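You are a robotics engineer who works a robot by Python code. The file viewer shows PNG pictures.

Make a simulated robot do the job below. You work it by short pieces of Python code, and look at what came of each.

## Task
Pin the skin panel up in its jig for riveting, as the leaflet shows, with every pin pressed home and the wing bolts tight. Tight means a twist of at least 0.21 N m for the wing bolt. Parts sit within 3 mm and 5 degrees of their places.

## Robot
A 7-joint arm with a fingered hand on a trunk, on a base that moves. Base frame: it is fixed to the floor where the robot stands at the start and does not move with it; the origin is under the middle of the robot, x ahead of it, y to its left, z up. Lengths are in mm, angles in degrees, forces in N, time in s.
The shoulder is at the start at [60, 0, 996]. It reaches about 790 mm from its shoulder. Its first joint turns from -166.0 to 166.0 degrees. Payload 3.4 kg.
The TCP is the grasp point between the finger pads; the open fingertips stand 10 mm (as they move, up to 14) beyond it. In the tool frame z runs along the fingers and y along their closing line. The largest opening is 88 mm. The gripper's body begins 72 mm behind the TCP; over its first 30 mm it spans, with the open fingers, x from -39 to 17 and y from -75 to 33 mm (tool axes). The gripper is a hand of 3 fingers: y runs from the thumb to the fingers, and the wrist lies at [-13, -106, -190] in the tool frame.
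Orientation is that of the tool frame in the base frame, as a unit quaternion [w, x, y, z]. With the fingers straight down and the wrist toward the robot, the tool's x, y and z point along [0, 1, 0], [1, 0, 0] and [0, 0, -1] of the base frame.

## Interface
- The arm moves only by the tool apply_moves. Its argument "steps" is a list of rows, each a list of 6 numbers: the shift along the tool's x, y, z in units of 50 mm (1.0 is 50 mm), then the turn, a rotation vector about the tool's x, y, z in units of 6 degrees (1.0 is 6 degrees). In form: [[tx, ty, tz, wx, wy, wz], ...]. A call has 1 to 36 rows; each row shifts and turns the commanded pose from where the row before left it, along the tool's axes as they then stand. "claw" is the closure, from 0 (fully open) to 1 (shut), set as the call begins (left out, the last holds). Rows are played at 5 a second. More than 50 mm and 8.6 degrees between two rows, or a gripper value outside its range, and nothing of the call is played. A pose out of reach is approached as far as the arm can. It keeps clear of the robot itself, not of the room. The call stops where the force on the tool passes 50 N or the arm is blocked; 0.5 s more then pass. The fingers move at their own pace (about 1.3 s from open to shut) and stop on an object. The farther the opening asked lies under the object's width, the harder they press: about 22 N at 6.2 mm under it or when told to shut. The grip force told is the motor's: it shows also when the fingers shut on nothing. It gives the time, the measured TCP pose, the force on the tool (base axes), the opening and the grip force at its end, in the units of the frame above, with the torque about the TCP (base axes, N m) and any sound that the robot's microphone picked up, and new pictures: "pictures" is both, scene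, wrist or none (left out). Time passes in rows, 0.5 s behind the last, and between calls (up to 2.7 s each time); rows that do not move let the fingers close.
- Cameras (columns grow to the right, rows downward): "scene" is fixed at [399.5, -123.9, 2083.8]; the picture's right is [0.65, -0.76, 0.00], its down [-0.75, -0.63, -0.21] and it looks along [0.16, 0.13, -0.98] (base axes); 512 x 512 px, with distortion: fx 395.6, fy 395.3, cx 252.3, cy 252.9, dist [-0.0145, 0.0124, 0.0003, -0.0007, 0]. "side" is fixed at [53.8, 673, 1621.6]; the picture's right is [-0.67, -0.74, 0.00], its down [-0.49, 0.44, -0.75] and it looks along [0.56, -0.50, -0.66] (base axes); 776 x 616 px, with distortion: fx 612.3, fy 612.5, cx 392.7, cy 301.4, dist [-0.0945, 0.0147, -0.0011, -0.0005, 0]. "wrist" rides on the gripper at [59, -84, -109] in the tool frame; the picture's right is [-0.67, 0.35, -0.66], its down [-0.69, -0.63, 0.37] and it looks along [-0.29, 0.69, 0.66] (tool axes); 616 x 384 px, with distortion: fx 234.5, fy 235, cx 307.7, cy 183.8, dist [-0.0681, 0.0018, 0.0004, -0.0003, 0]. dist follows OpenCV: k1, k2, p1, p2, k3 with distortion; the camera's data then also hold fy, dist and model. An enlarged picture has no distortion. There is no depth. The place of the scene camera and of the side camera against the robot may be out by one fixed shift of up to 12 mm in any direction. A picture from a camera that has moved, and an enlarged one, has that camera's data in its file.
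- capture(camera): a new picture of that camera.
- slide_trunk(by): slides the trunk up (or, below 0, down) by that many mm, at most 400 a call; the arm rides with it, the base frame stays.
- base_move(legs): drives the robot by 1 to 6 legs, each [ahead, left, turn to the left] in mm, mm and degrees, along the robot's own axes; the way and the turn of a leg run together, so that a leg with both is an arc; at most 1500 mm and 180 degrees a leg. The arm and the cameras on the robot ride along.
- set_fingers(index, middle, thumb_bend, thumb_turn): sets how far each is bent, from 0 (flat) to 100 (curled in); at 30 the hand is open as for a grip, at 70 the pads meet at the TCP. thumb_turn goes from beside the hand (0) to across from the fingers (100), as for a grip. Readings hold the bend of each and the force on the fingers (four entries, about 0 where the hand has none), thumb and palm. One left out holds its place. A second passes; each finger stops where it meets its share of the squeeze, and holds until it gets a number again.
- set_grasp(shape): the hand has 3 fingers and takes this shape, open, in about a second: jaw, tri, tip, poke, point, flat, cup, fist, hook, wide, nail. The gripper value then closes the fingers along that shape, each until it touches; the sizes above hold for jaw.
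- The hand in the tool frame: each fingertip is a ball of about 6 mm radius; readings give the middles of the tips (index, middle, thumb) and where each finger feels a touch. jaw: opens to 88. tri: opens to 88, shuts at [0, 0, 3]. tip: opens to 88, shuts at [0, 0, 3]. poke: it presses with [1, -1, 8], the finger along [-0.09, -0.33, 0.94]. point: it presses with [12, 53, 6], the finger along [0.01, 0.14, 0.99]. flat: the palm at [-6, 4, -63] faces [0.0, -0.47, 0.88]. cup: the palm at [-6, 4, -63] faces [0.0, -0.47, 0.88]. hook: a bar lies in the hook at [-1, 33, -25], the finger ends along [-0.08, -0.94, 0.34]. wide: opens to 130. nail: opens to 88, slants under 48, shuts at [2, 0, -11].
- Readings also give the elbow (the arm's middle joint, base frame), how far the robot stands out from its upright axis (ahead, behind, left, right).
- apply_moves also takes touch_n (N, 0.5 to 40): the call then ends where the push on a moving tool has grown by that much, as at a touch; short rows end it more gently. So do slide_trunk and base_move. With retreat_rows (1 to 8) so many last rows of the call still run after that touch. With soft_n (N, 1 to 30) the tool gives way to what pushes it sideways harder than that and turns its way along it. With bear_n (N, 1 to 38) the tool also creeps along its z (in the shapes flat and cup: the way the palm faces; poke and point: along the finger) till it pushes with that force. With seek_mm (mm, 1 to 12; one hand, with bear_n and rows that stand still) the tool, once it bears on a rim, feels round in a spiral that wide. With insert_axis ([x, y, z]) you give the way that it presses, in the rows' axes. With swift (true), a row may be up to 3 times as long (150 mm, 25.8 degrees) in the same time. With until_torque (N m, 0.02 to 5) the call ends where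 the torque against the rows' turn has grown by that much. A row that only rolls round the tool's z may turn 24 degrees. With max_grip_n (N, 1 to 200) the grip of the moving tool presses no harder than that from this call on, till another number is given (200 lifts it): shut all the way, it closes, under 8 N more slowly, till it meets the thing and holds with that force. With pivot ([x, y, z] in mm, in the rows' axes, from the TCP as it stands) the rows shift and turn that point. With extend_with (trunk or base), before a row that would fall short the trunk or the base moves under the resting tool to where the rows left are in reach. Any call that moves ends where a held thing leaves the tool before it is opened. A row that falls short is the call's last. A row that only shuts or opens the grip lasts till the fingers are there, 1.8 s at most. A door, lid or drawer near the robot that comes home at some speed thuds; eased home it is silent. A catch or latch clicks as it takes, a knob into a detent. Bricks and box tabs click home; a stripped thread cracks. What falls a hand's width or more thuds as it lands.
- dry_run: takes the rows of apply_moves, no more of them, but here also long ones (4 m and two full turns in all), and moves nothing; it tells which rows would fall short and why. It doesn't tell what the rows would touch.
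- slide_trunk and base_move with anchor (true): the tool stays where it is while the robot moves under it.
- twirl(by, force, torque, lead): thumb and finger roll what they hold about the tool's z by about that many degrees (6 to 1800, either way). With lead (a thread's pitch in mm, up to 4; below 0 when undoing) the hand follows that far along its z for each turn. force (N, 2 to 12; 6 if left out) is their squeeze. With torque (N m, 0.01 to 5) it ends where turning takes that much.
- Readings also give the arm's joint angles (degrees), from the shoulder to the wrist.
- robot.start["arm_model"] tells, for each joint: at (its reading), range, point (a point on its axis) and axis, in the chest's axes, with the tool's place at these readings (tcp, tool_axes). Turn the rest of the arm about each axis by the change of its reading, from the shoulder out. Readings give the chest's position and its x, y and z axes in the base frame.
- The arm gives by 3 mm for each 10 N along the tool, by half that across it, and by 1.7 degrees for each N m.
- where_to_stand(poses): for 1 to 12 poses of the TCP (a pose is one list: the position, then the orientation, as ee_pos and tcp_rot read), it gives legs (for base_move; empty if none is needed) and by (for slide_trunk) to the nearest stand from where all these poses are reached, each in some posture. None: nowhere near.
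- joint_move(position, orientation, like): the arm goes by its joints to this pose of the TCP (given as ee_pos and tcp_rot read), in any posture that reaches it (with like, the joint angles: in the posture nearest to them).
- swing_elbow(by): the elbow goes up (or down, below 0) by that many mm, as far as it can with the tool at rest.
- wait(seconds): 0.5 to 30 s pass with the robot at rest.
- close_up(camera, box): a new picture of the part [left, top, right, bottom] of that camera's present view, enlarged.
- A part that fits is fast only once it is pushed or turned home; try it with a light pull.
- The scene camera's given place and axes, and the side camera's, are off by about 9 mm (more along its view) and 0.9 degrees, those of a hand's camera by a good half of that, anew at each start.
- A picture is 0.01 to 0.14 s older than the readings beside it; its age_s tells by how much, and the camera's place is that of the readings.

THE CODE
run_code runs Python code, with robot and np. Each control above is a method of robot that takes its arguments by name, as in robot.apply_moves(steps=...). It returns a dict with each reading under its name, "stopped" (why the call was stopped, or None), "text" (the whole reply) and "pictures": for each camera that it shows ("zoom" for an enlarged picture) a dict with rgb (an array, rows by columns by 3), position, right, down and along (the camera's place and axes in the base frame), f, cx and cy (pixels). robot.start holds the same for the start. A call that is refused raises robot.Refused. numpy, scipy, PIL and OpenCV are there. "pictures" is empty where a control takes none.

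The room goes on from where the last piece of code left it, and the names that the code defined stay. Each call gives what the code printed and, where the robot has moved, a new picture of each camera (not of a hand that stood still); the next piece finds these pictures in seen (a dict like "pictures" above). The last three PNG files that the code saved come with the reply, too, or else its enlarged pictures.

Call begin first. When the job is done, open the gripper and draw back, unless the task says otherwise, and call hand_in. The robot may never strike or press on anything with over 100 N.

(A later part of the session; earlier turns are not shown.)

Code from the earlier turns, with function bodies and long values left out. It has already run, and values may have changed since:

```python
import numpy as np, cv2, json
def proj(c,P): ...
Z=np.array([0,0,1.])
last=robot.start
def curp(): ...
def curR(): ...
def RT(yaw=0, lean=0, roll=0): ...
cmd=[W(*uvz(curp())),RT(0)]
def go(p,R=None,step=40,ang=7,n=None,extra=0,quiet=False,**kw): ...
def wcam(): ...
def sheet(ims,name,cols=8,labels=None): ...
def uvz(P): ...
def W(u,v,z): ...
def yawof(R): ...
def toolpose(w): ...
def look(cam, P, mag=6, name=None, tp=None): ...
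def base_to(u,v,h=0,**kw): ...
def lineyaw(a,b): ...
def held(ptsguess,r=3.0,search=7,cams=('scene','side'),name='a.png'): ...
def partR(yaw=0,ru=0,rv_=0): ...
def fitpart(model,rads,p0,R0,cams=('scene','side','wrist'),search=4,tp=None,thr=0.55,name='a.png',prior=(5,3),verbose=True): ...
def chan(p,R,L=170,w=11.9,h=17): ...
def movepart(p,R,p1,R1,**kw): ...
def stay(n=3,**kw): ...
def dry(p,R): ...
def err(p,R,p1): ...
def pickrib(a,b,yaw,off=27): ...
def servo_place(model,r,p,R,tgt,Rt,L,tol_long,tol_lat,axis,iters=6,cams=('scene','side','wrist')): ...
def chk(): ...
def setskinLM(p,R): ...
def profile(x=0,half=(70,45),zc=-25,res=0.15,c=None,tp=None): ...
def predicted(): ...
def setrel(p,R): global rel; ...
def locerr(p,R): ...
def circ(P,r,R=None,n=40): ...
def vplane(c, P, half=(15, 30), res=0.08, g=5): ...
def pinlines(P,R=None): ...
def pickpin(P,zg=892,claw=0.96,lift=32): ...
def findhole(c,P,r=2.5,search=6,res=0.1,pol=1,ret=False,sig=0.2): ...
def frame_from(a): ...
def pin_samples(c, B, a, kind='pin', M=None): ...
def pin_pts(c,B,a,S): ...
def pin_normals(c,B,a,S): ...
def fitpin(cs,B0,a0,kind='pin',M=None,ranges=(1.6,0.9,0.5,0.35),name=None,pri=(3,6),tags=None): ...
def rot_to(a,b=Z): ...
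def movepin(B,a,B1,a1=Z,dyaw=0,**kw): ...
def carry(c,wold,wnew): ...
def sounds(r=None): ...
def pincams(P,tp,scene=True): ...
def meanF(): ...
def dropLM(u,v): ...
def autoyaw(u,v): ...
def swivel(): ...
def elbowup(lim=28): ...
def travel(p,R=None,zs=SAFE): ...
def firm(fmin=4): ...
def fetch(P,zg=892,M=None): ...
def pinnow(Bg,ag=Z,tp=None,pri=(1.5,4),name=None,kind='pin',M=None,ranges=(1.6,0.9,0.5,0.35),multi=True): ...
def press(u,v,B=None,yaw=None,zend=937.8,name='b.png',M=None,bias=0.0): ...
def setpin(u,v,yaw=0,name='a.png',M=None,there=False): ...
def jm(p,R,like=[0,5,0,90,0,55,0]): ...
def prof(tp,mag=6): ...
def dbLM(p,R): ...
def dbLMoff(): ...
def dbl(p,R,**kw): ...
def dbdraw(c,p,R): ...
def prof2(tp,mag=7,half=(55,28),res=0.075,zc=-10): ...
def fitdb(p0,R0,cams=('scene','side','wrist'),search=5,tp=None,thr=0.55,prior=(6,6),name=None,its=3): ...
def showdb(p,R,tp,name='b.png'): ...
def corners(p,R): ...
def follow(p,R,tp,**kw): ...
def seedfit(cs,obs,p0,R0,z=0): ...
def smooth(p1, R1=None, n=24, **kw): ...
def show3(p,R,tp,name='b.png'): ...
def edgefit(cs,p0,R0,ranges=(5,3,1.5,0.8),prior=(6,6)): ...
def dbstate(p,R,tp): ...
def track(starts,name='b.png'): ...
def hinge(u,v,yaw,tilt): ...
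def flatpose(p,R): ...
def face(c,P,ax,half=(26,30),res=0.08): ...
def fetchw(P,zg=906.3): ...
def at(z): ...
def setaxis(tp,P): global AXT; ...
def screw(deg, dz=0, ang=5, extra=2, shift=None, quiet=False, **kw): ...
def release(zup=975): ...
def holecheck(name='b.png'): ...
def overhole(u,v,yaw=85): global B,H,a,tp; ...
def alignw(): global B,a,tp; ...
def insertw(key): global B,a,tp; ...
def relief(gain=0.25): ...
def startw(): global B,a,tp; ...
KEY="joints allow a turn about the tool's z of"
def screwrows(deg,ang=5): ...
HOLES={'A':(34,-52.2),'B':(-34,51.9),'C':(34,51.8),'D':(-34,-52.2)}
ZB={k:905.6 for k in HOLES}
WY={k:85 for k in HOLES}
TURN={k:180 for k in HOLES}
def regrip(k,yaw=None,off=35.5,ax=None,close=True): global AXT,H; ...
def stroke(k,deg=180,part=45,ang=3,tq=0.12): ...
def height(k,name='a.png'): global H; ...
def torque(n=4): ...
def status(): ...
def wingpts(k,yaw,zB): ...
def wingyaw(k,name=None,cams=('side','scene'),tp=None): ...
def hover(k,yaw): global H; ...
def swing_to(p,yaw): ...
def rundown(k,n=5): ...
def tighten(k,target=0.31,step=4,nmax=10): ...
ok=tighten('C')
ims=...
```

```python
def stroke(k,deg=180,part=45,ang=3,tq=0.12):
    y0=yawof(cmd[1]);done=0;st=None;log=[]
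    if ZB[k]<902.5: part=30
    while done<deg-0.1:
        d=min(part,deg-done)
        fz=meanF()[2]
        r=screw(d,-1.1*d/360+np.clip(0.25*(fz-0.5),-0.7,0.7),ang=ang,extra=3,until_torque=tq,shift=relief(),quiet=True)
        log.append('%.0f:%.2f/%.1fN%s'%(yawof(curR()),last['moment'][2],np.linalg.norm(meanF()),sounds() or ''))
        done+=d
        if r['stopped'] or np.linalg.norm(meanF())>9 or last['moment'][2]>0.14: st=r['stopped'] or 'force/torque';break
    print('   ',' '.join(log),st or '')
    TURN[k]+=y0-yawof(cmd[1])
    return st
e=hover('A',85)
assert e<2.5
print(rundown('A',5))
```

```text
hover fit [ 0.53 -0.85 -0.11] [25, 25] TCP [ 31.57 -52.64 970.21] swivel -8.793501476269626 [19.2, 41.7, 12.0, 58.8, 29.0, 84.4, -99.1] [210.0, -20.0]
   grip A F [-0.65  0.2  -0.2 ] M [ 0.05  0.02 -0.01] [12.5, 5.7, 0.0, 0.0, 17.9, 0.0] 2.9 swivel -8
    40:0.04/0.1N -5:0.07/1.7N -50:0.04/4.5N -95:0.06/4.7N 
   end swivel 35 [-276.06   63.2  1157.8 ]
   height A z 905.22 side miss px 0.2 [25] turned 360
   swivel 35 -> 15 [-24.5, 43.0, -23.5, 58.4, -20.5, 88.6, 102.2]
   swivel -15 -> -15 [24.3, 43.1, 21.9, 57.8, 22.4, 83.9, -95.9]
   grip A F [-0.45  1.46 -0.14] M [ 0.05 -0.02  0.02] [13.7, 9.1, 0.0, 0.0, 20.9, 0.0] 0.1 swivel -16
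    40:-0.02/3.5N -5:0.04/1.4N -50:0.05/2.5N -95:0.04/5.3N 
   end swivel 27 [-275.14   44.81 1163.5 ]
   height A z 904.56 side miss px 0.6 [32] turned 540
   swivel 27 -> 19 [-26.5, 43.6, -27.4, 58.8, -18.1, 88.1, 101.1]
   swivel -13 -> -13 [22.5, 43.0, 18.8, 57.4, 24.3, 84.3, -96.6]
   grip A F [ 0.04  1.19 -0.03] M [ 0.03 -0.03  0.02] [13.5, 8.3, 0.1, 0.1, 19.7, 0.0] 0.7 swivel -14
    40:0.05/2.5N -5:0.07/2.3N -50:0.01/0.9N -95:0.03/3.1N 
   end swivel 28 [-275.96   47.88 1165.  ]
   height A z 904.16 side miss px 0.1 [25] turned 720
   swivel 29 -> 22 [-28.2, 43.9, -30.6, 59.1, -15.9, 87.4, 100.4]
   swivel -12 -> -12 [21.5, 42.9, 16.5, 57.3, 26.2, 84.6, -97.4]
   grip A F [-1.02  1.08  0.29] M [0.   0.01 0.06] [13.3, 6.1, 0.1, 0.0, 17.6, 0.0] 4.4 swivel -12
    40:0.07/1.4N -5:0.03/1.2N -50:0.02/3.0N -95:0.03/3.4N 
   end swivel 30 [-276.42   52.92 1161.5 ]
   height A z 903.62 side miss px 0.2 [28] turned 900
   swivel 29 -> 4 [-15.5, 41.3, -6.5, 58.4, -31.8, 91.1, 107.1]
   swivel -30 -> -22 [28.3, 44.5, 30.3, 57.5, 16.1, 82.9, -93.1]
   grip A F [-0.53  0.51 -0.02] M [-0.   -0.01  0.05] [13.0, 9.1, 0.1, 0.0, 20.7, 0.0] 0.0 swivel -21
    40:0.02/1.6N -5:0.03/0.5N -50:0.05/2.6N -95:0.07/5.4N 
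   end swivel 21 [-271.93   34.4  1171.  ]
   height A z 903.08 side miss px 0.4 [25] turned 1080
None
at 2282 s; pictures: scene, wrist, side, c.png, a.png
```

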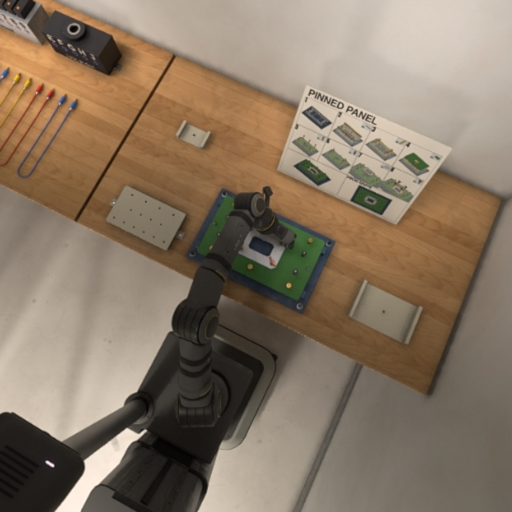

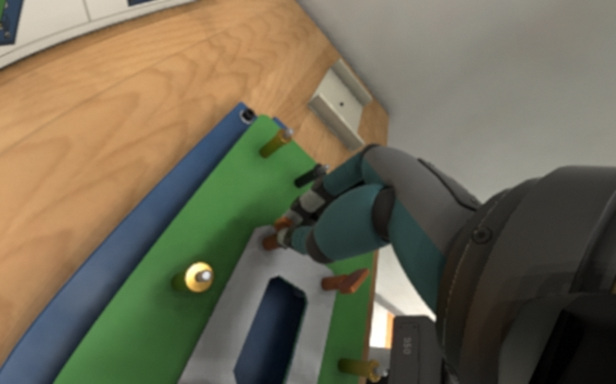

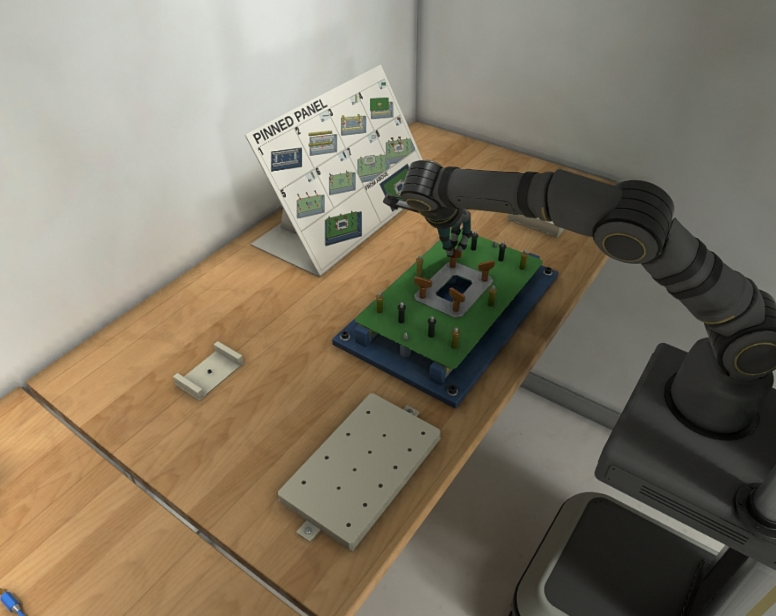

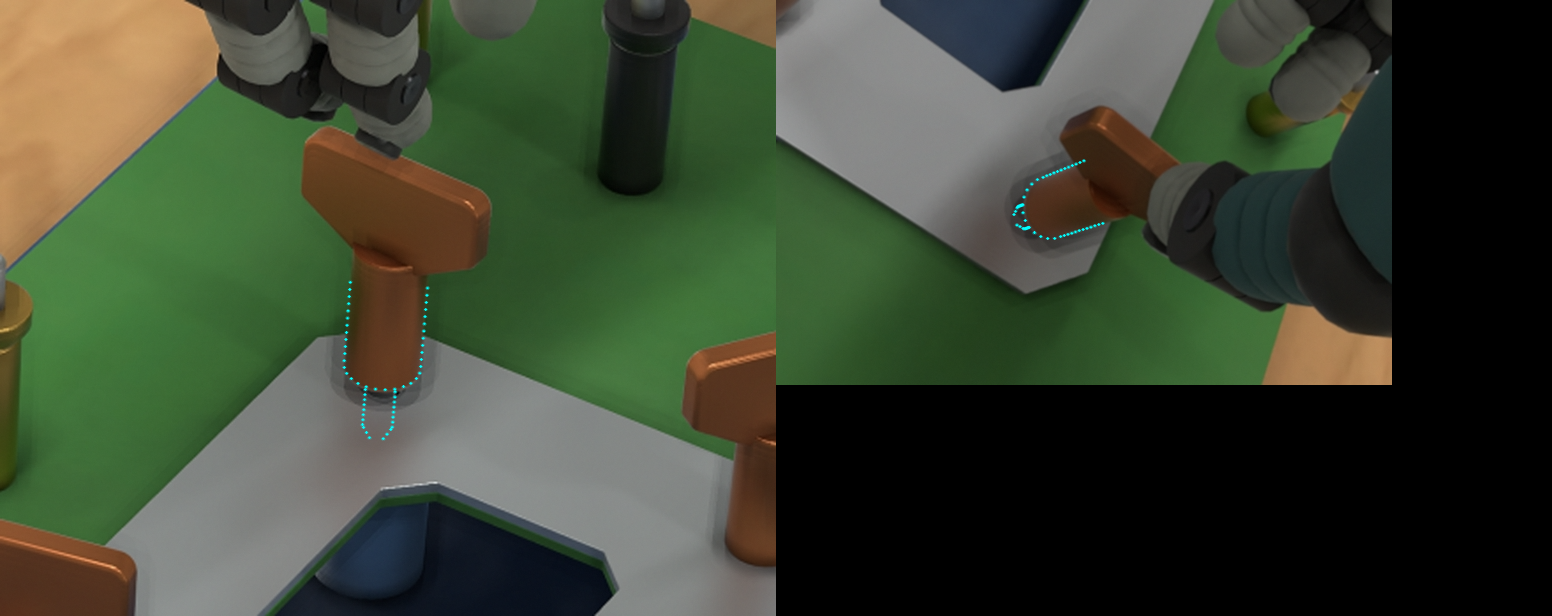

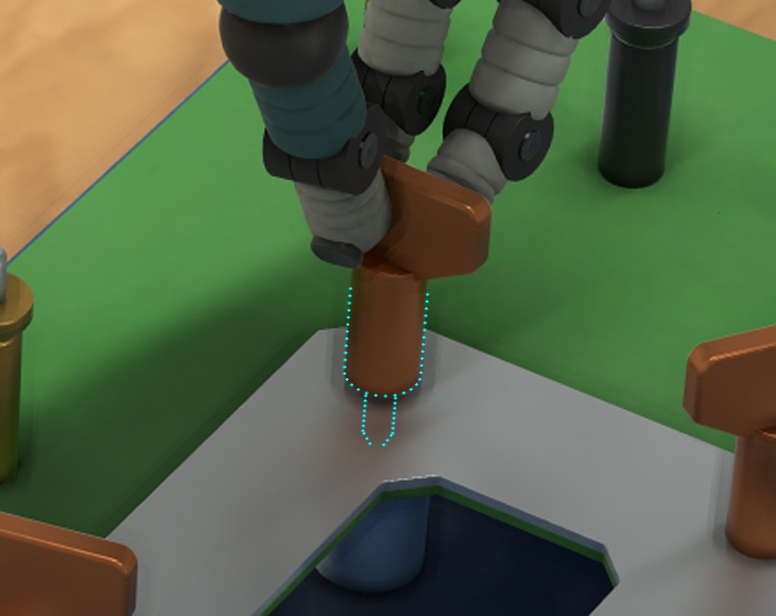

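```python
print(rundown('A',3))
status()
```

```text
swivel -12 -> -13 [21.8, 42.9, 17.4, 57.2, 25.2, 84.5, -96.6]
   grip A F [ 0.7  -0.41 -0.05] M [ 0.04  0.   -0.01] [12.7, 4.8, 0.0, 0.1, 17.5, 0.0] 6.1 swivel -13
    40:0.02/1.1N -5:0.02/1.4N -50:0.03/3.4N -95:0.08/3.0N 
   end swivel 30 [-276.62   51.63 1160.9 ]
   height A z 902.56 side miss px 0.3 [29] turned 1260
   swivel 29 -> 6 [-17.2, 40.9, -10.0, 59.2, -28.9, 90.2, 106.1]
   swivel -23 -> -19 [26.7, 43.7, 26.3, 58.0, 19.4, 83.4, -94.5]
   grip A F [-0.07 -0.74  0.19] M [0.03 0.02 0.05] [5.7, 2.5, 0.0, 0.0, 10.1, 0.0] 7.8 swivel -18
    40:0.04/1.3N -5:0.03/3.6N -50:0.01/3.0N -95:0.02/6.0N 
   end swivel 22 [-275.61   38.86 1169.5 ]
   height A z 901.94 side miss px 0.2 [25] turned 1440
   swivel -11 -> -10 [20.0, 41.6, 14.0, 58.7, 27.7, 84.3, -98.1]
   grip A F [-1.67 -0.37 -0.05] M [ 0.01 -0.    0.02] [12.1, 5.1, 0.0, 0.0, 16.8, 0.0] 5.6 swivel -10
    55:0.03/0.9N 25:0.07/1.4N -4:0.11/4.5N -35:0.17/4.2N force/torque
   end swivel 15 [-351.13   17.76 1235.8 ]
   height A z 901.72 side miss px 0.3 [34] turned 1560
force/torque
   yaw -34.6 cmd -35.0 Mz 0.158 [0.15 0.16 0.16 0.19] F [4.24 2.59 0.12] ff [11.2 11.6 19.1] tips [[3.2, 3.5], [-11.1, 10.1], [-3.0, -7.2]] []
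at 2385 s; pictures: scene, wrist, side, a.png
```

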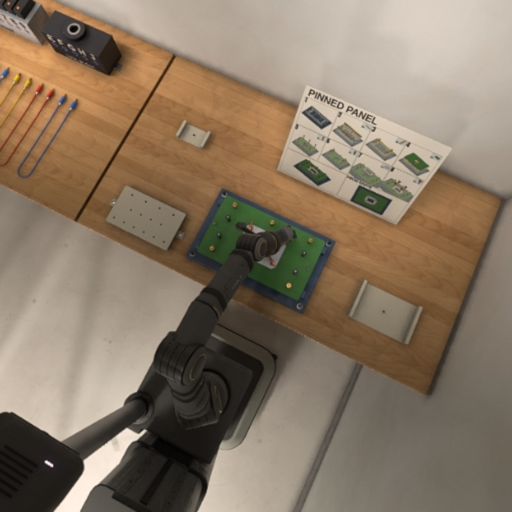

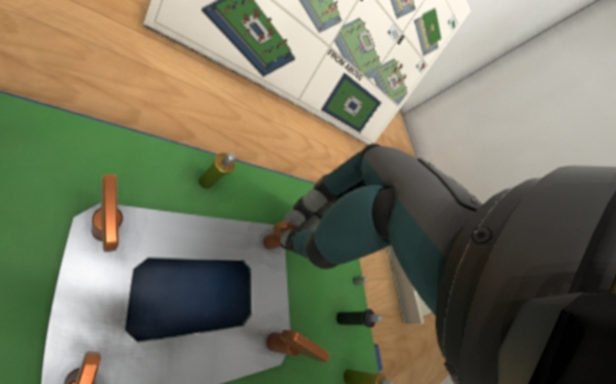

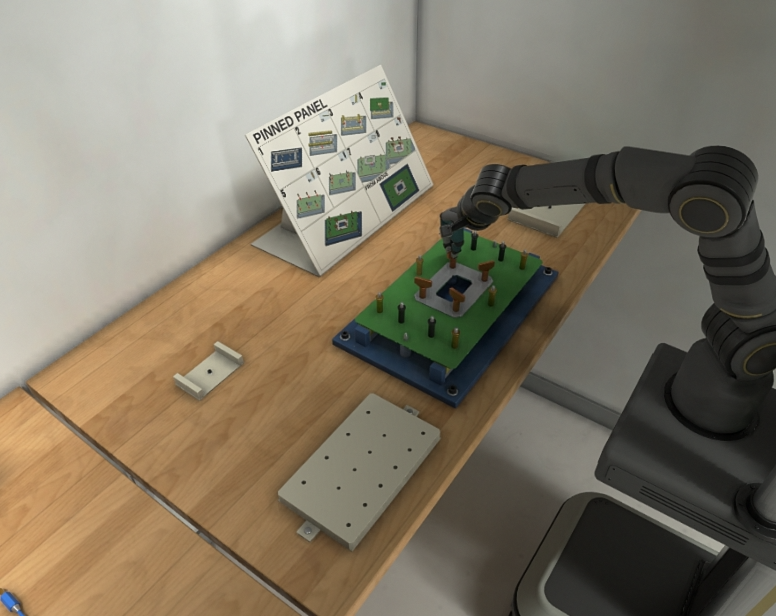

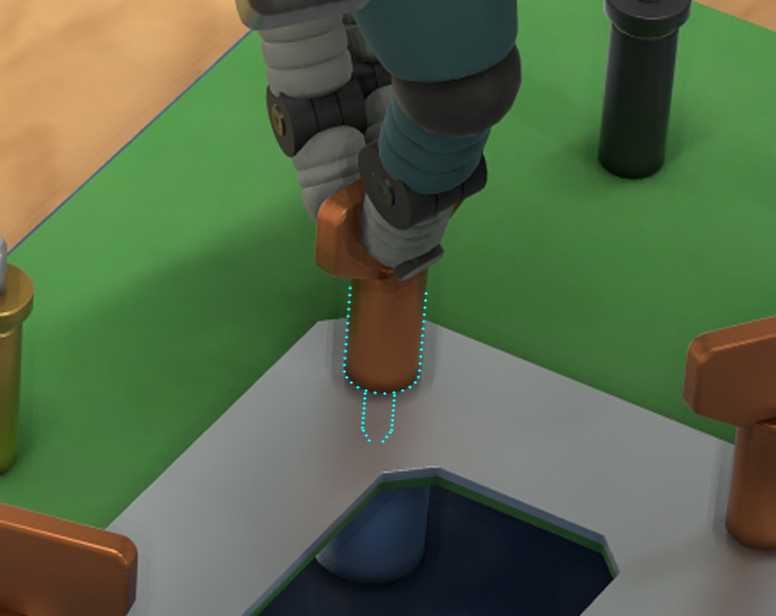

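```python
def tighten(k,target=0.305,step=5,nmax=16):
    for i in range(nmax):
        if yawof(cmd[1])<-106: print('range end');return False
        screw(step,0,ang=1,extra=1,shift=relief(),quiet=True)
        mz=status()
        if mz>target: return True
    return False
ok=tighten('A');print(ok)
sheet([look('side',at(925),12)['rgb']],'a.png',1)
```

```text
yaw -39.5 cmd -40.0 Mz 0.134 [0.12 0.2  0.1  0.12] F [ 0.41 -0.17  0.11] ff [ 9.5 10.2 19.4] tips [[4.1, 5.1], [-11.4, 8.7], [0.0, -5.5]] []
   yaw -44.6 cmd -45.0 Mz 0.164 [0.19 0.16 0.18 0.14] F [ 1.2  -0.19  0.12] ff [ 8.9 10.  17.8] tips [[4.0, 4.9], [-10.1, 8.5], [-1.7, -5.4]] []
   yaw -49.6 cmd -50.0 Mz 0.193 [0.18 0.22 0.18 0.19] F [-0.42  0.01  0.94] ff [ 5.8 13.4 19.8] tips [[5.3, 3.3], [-10.2, 9.2], [-0.6, -7.0]] []
   yaw -54.2 cmd -55.0 Mz 0.246 [0.26 0.27 0.23 0.24] F [ 0.27 -1.65  0.64] ff [ 6.3 14.7 19.9] tips [[4.4, 3.6], [-10.2, 9.2], [-0.6, -7.0]] []
   yaw -59.7 cmd -60.0 Mz 0.171 [0.14 0.14 0.26 0.17] F [ 0.64 -2.18 -0.03] ff [ 8.8  9.3 16.3] tips [[4.8, 5.5], [-11.4, 9.3], [1.3, -5.8]] []
   yaw -64.6 cmd -65.0 Mz 0.194 [0.31 0.19 0.16 0.13] F [2.42 0.25 0.8 ] ff [ 9.5  9.4 18.1] tips [[4.1, 5.2], [-10.4, 7.9], [1.0, -7.0]] []
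   yaw -69.4 cmd -70.0 Mz 0.186 [0.18 0.2  0.16 0.19] F [-0.24  1.24  0.89] ff [ 8.  10.9 19.8] tips [[4.2, 4.5], [-8.6, 8.4], [0.4, -6.7]] []
   yaw -74.3 cmd -75.0 Mz 0.222 [0.19 0.21 0.25 0.23] F [2.23 1.63 0.89] ff [ 7.3 13.3 20.3] tips [[4.2, 4.5], [-8.8, 9.9], [-1.6, -7.3]] []
   yaw -79.3 cmd -80.0 Mz 0.260 [0.28 0.25 0.24 0.26] F [1.61 1.43 1.29] ff [ 6.8 15.  22.2] tips [[3.7, 3.0], [-8.8, 9.9], [-1.6, -7.3]] []
   yaw -84.2 cmd -85.0 Mz 0.312 [0.31 0.3  0.31 0.32] F [-1.71  0.33  0.47] ff [ 6.7 15.6 23.8] tips [[3.7, 3.0], [-8.0, 10.8], [-1.6, -7.3]] []
True
at 2420 s; pictures: scene, wrist, side, a.png
```

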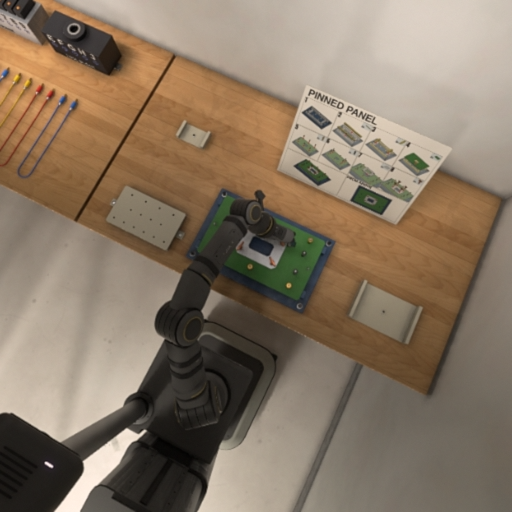

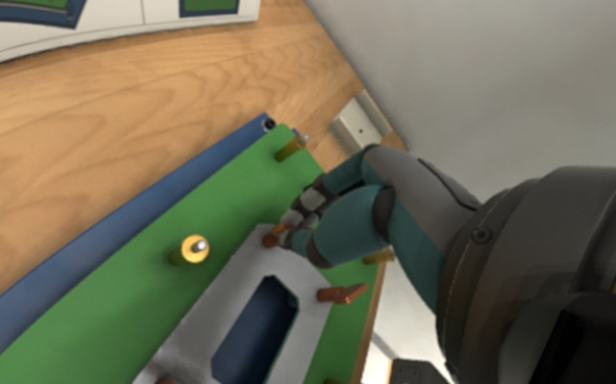

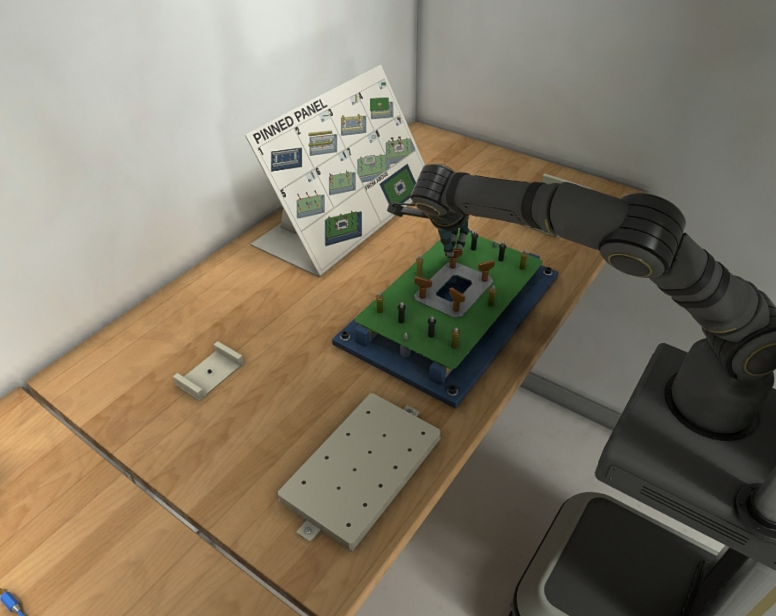

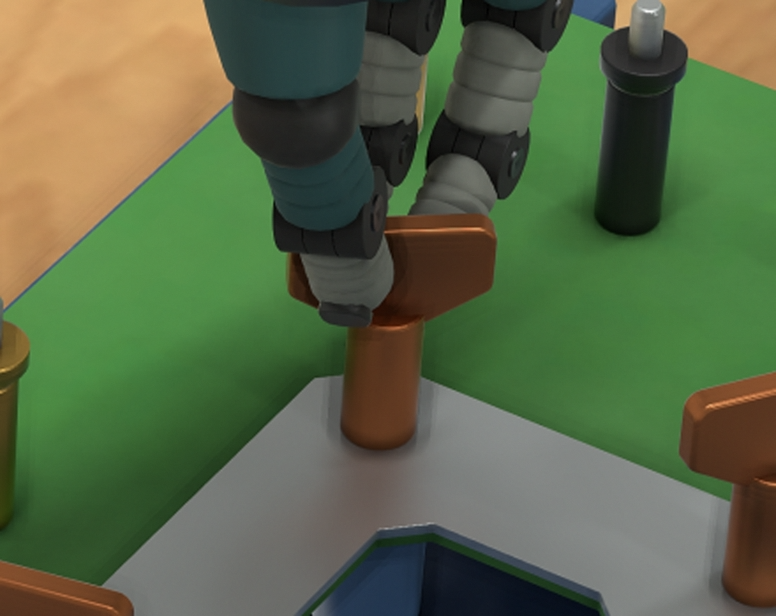

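```python
stay(4,claw=1-24/88,quiet=True)
status()
release(980)
swing_to(np.array([cmd[0][0],cmd[0][1],1020]),0)
elbowup(10)
print(uvz([0,0,0]))
base_to(-588,55)
e=hover('B',80)
assert e<2.5
regrip('B',78);st=stroke('B',173);ZB['B']=height('B')
if not st: print(rundown('B',3))
```

```text
yaw -84.8 cmd -85.0 Mz -0.007 [ 0.   -0.02  0.   -0.01] F [-0.11  0.19  0.28] ff [0.1 0.  0. ] tips [[4.6, 17.8], [-9.3, 17.8], [-0.6, -19.1]] []
   swivel 31 -> 14 [-26.2, 37.3, -23.4, 65.9, -23.5, 81.3, 95.7]
[-599.86  109.44    0.  ]
base [-586.9   55.9   -0.4] None
   hover fit [ 0.14 -0.2   0.02] [23, 17] TCP [-35.49  51.39 971.48] swivel -7.817753604218904 [20.1, 38.0, 12.8, 64.5, 29.6, 79.9, -95.7] [200.0, -30.0]
   grip B F [-0.54 -1.19 -0.06] M [ 0.02  0.03 -0.01] [10.8, 4.2, 0.1, 0.1, 17.2, 0.0] 7.6 swivel -7
    33:0.04/2.1N -12:0.05/4.4N -57:0.07/5.7N -95:0.04/4.9N 
   height B z 904.92 side miss px 0.5 [33] turned 353
   swivel 29 -> 22 [-29.6, 42.4, -31.0, 61.2, -16.2, 87.4, 101.0]
   grip B F [ 0.1  -0.38  0.1 ] M [ 0.02 -0.01  0.03] [11.0, 8.9, 0.1, 0.1, 21.3, 0.0] 0.0 swivel -7
    40:0.00/1.2N -5:0.00/3.2N -50:0.03/2.9N -95:0.02/3.7N 
   end swivel 32 [-346.43  155.94 1159.  ]
   height B z 904.62 side miss px 1.2 [22] turned 533
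   swivel 31 -> 12 [-22.3, 41.0, -18.1, 60.3, -24.1, 89.1, 104.3]
   swivel -18 -> -4 [16.5, 40.6, 8.1, 59.6, 31.6, 85.0, -99.4]
   grip B F [-0.8  -0.08  0.27] M [0.01 0.03 0.  ] [13.1, 8.3, 0.1, 0.1, 21.5, 0.0] 0.3 swivel -5
    40:0.02/1.0N -5:0.06/3.2N -50:0.03/3.6N -95:0.02/4.2N 
   end swivel 37 [-343.05  167.27 1153.9 ]
   height B z 904.08 side miss px 0.6 [30] turned 713
   swivel 37 -> 20 [-28.5, 43.2, -29.5, 59.6, -16.8, 88.2, 101.3]
   swivel -11 -> -11 [20.4, 40.7, 14.7, 60.0, 27.6, 83.9, -97.9]
   grip B F [-0.97 -0.97  0.3 ] M [0.01 0.01 0.04] [10.9, 5.3, 0.1, 0.0, 17.0, 0.0] 6.9 swivel -9
    40:0.04/3.4N -5:0.01/1.0N -50:0.03/3.0N -95:0.06/2.3N 
   end swivel 30 [-345.98  155.63 1162.8 ]
   height B z 903.62 side miss px 1.0 [22] turned 893
None
at 2561 s; pictures: scene, wrist, side, c.png, a.png
```

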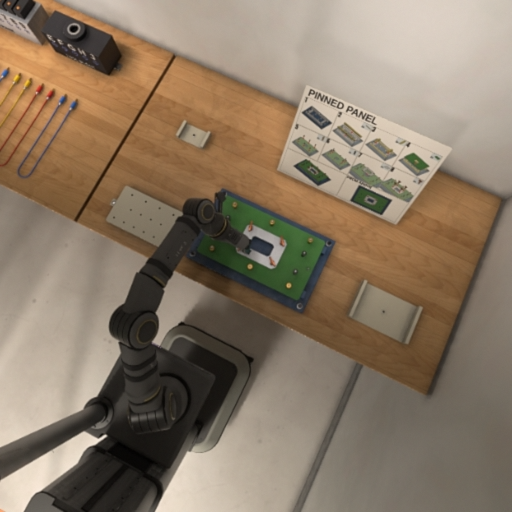

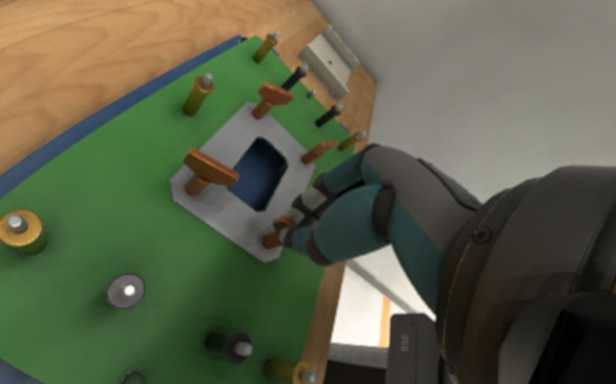

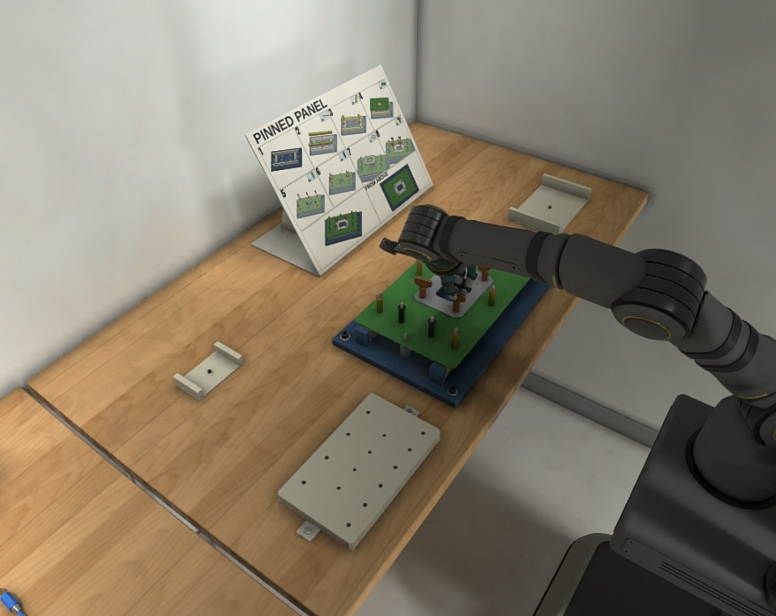

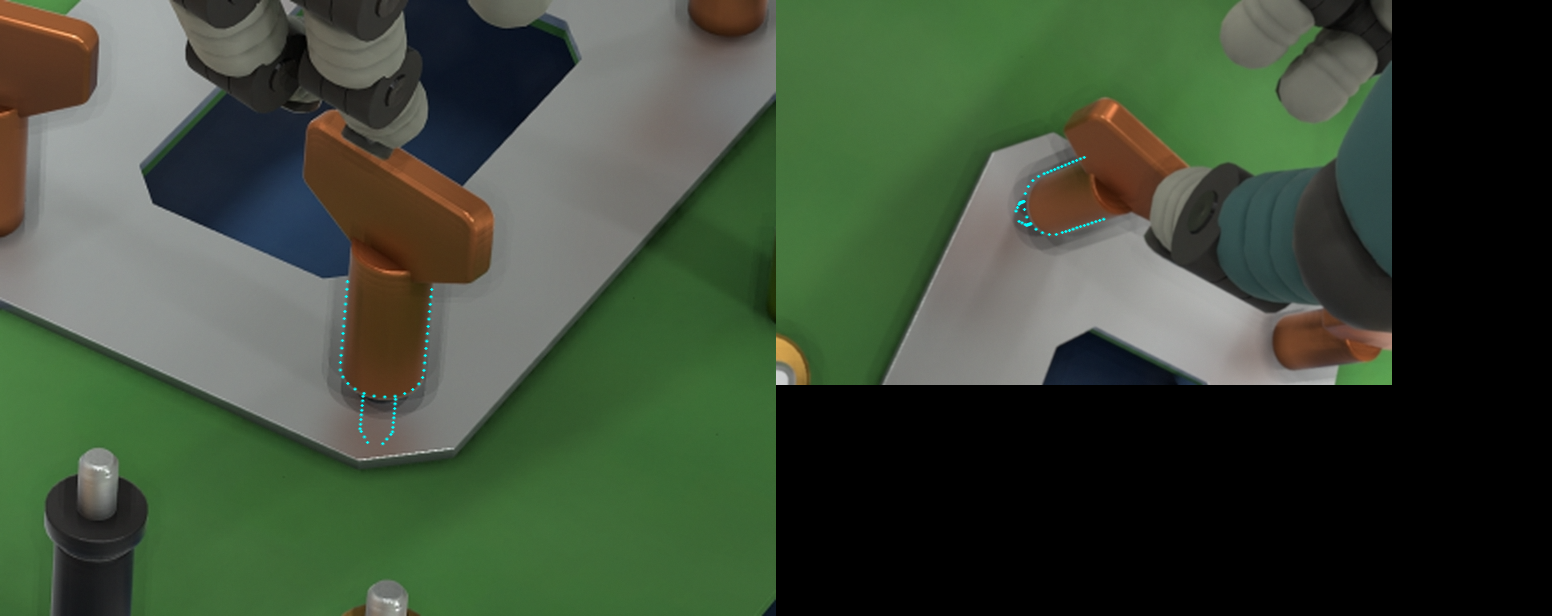

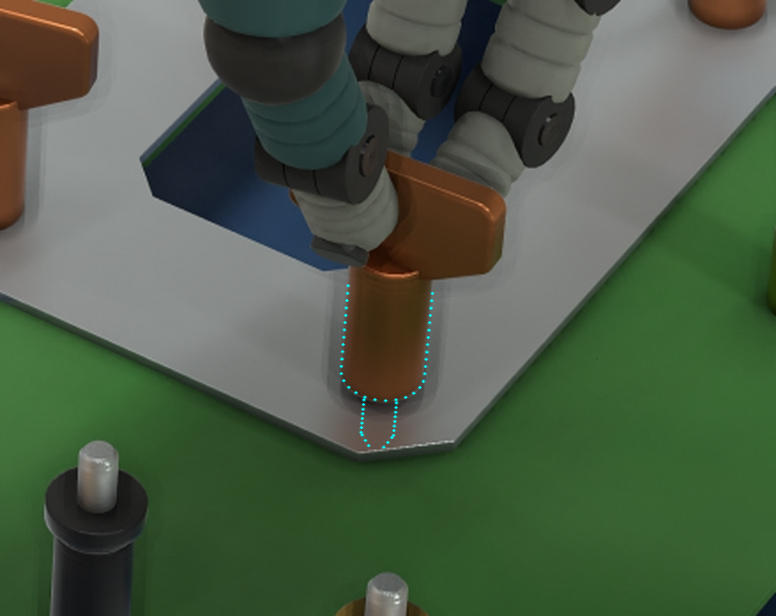

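```python
print(rundown('B',4))
status()
```

```text
swivel 28 -> 25 [-32.2, 44.1, -36.4, 60.8, -12.6, 86.8, 99.1]
   grip B F [-0.13 -1.3   0.28] M [-0.02  0.    0.03] [8.6, 4.4, 0.0, 0.1, 15.2, 0.0] 9.4 swivel -6
    40:0.04/2.1N -5:0.04/4.5N -50:0.03/3.8N -95:-0.01/3.4N 
   end swivel 33 [-343.7   160.13 1159.4 ]
   height B z 903.08 side miss px 1.3 [22] turned 1073
   swivel 33 -> 14 [-25.2, 41.4, -22.9, 60.1, -21.3, 89.0, 103.3]
   swivel -13 -> -13 [22.8, 40.8, 19.1, 60.3, 24.8, 83.1, -96.7]
   grip B F [-0.27  0.06 -0.06] M [ 0.01 -0.02 -0.02] [12.6, 5.3, 0.1, 0.1, 17.6, 0.1] 3.5 swivel -13
    40:0.04/1.7N -5:0.05/3.0N -49:0.03/1.1N -94:0.04/1.2N 
   end swivel 25 [-342.72  146.34 1169.7 ]
   height B z 902.38 side miss px 0.6 [33] turned 1253
   grip B F [-0.42 -0.12  0.43] M [ 0.01 -0.02  0.05] [12.7, 7.8, 0.0, 0.0, 20.3, 0.0] 0.8 swivel -6
    55:0.06/1.8N 25:0.02/1.3N -5:0.05/0.2N -35:0.00/1.0N -65:0.03/1.0N -95:0.01/2.7N 
   end swivel 37 [-344.33  171.89 1159.4 ]
   height B z 901.70 side miss px 0.7 [34] turned 1433
   swivel 38 -> 21 [-29.7, 42.1, -30.9, 61.5, -16.6, 87.3, 101.0]
   grip B F [0.05 0.29 0.21] M [ 0.03  0.   -0.03] [12.4, 6.1, 0.0, 0.0, 18.6, 0.0] 0.0 swivel -9
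    55:0.03/2.7N 25:0.08/3.3N -5:0.13/1.5N -29:0.15/2.8N stopped in row 11: the torque grew by the amount asked; the commanded pose is now the measured one
   end swivel 11 [-423.56  102.15 1240.9 ]
   height B z 901.80 side miss px 0.9 [25] turned 1547
stopped in row 11: the torque grew by the amount asked; the commanded pose is now the measured one
   yaw -28.7 cmd -28.7 Mz 0.137 [0.17 0.16 0.16 0.1 ] F [ 3.67  0.   -0.16] ff [10.6 12.  19. ] tips [[1.9, 0.6], [-9.1, 6.6], [-2.0, -2.5]] []
at 2695 s; pictures: scene, wrist, side, a.png
```

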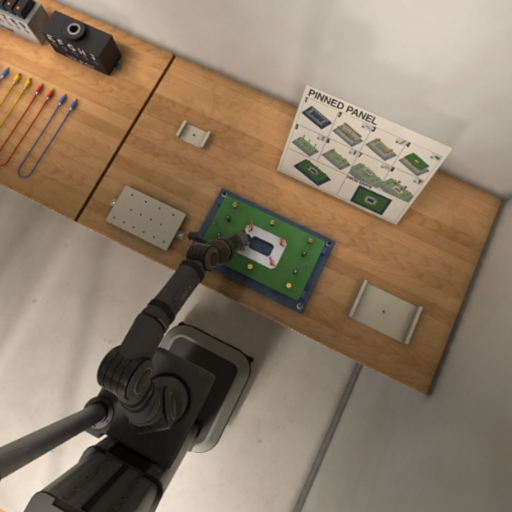

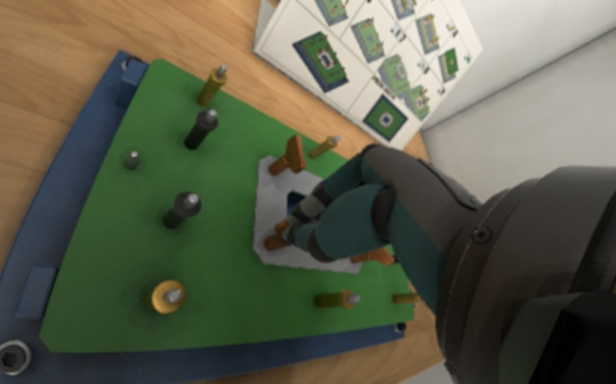

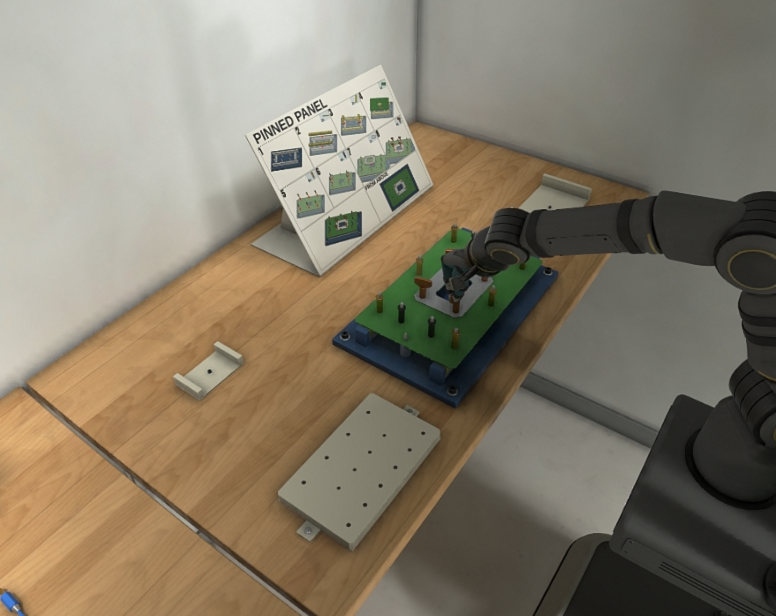

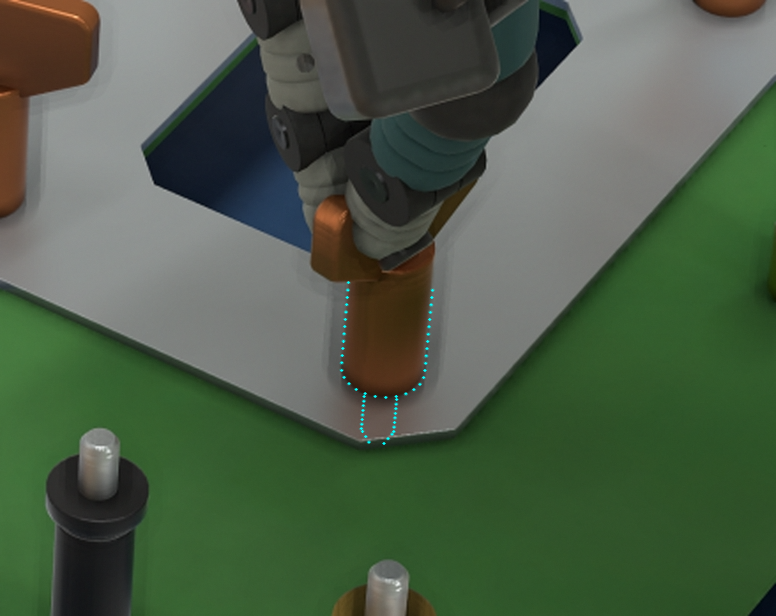

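```python
print(last['fingertips'],last.get('touch'),last['bend'],uvz(curp()))
tp=toolpose(wcam());print(uvz(tp[0]))
sheet([look('side',at(930),16)['rgb'],look('wrist',at(930),6,tp=tp)['rgb'],look('scene',at(930),16)['rgb']],'a.png',3)
```

```text
[[1.9, 0.6, 3.3], [-9.1, 6.6, 3.5], [-2.0, -2.5, 1.4]] [[2.4, 0.9, 3.0], [-13.0, 4.9, 9.8], [-1.6, -3.3, 0.8]] [71.0, 69.0, 71.0, 100.0] [-31.13  57.26 936.4 ]
[-31.22  58.02 937.38]
at 2695 s; pictures: none, as the robot has not moved
```

View a.png

```text
The path a.png is not an absolute path, it should start with `/`. Maybe you meant /a.png?
```

```python
sheet([look('side',at(930),12)['rgb'],look('wrist',at(930),5,tp=tp)['rgb']],'g.png',2)
import os;print(os.getcwd())
```

```text
/workdir/runs/start0
at 2695 s; pictures: g.png
```

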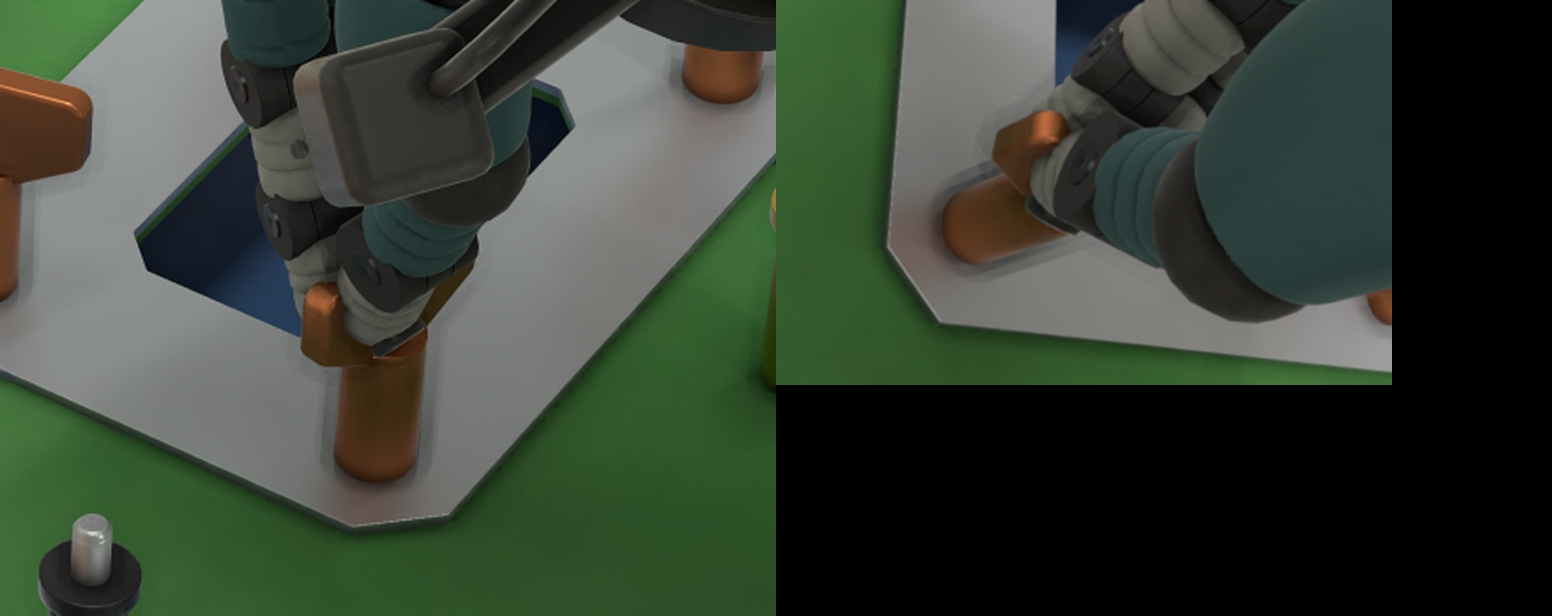

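```python
release(985)
stay(2,quiet=True)
tp=toolpose(wcam())
y,s,o=wingyaw('B',cams=('wrist',),tp=tp);y2,s2,o2=wingyaw('B',cams=('side',));print(y,s,y2,s2)
sheet(o+o2,'a.png',2)
```

```text
11.0 52.50816603063705 27.0 -55.19583663811643
at 2700 s; pictures: scene, wrist, side, a.png
```

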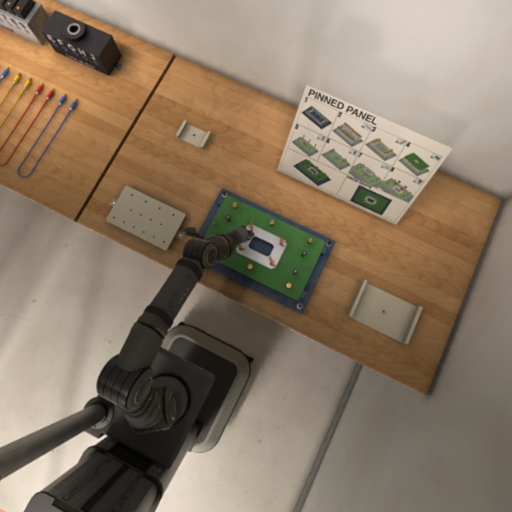

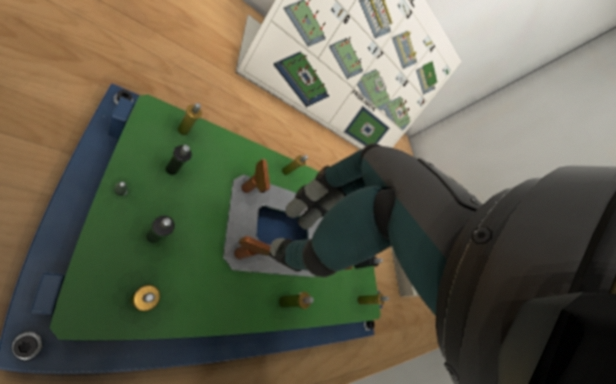

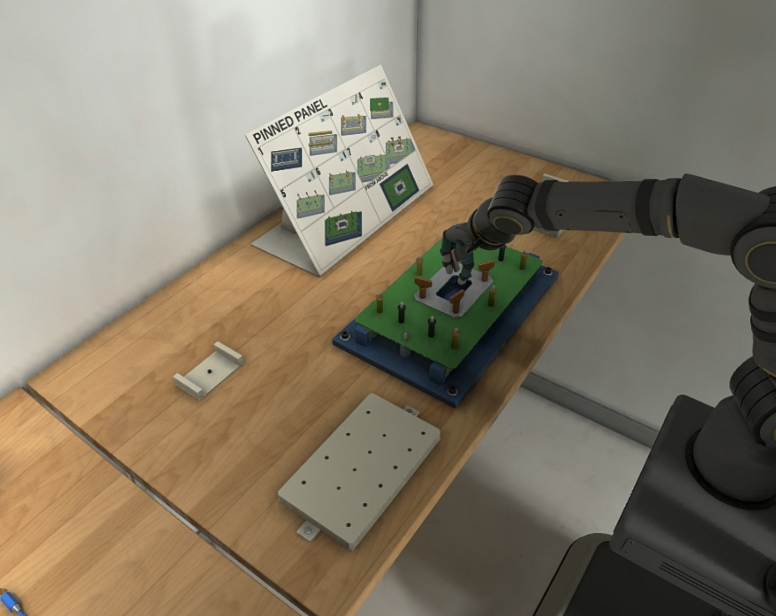

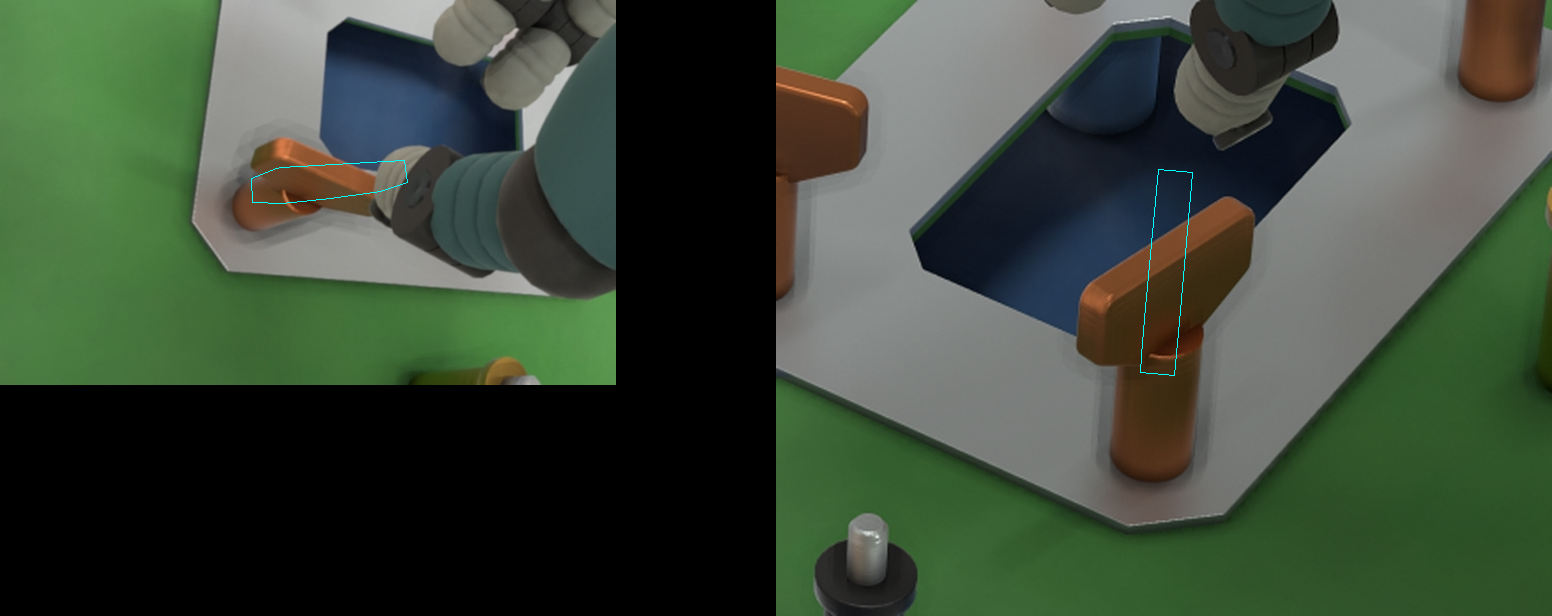

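```python
def wingpts(k,yaw,zB):
    P=W(*HOLES[k],zB);ex=RT(yaw)[:,0];ey=RT(yaw)[:,1]
    prof=[(15.8,29),(15.8,38.6),(15,39.4),(6,24)]
    return np.array([P+sx*x*ex+sy*2.0*ey+z*Z for x,z in prof for sx in(-1,1) for sy in(-1,1)])
def wingyaw(k,name=None,cams=('side','scene'),tp=None):
    P=W(*HOLES[k],ZB[k]);cs=[look(c,P+28*Z,12 if c!='wrist' else 4,tp=tp) for c in cams]
    ms=[]
    for c in cs:
        f=c['rgb'].astype(float);ms.append((f[...,0]>1.25*f[...,1])&(f[...,0]>1.6*f[...,2]))
    def sil(c,yaw):
        m=np.zeros(c['rgb'].shape[:2],np.uint8)
        cv2.fillConvexPoly(m,cv2.convexHull(np.round(proj(c,wingpts(k,yaw,ZB[k]))*16).astype(np.int32)),1,8,4);return m>0
    ys=np.arange(-90,90,1.0);sc_=[]
    for y in ys:
        s=0
        for c,m in zip(cs,ms):
            q=sil(c,y);pm=c['f']/((P-c['position'])@c['along'])
            s+=((q&m).sum()-(q&~m).sum())/pm**2
        sc_.append(s)
    y=ys[int(np.argmax(sc_))];outs=[]
    for c in cs:
        im=c['rgb'].copy();cv2.polylines(im,[cv2.convexHull(np.round(proj(c,wingpts(k,y,ZB[k]))).astype(np.int32))],True,(0,255,255),1);outs.append(im)
    return y,max(sc_),outs
ims=[]
for k in 'ABCD':
    y,s,o=wingyaw(k,cams=('side',));print(k,y,'%.0f'%s);ims+=[cv2.resize(i,(388,308)) for i in o];WY[k]=y
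sheet(ims,'h.png',4)
```

```text
A 28.0 -118
B -12.0 325
C -79.0 404
D -33.0 400
at 2700 s; pictures: h.png
```

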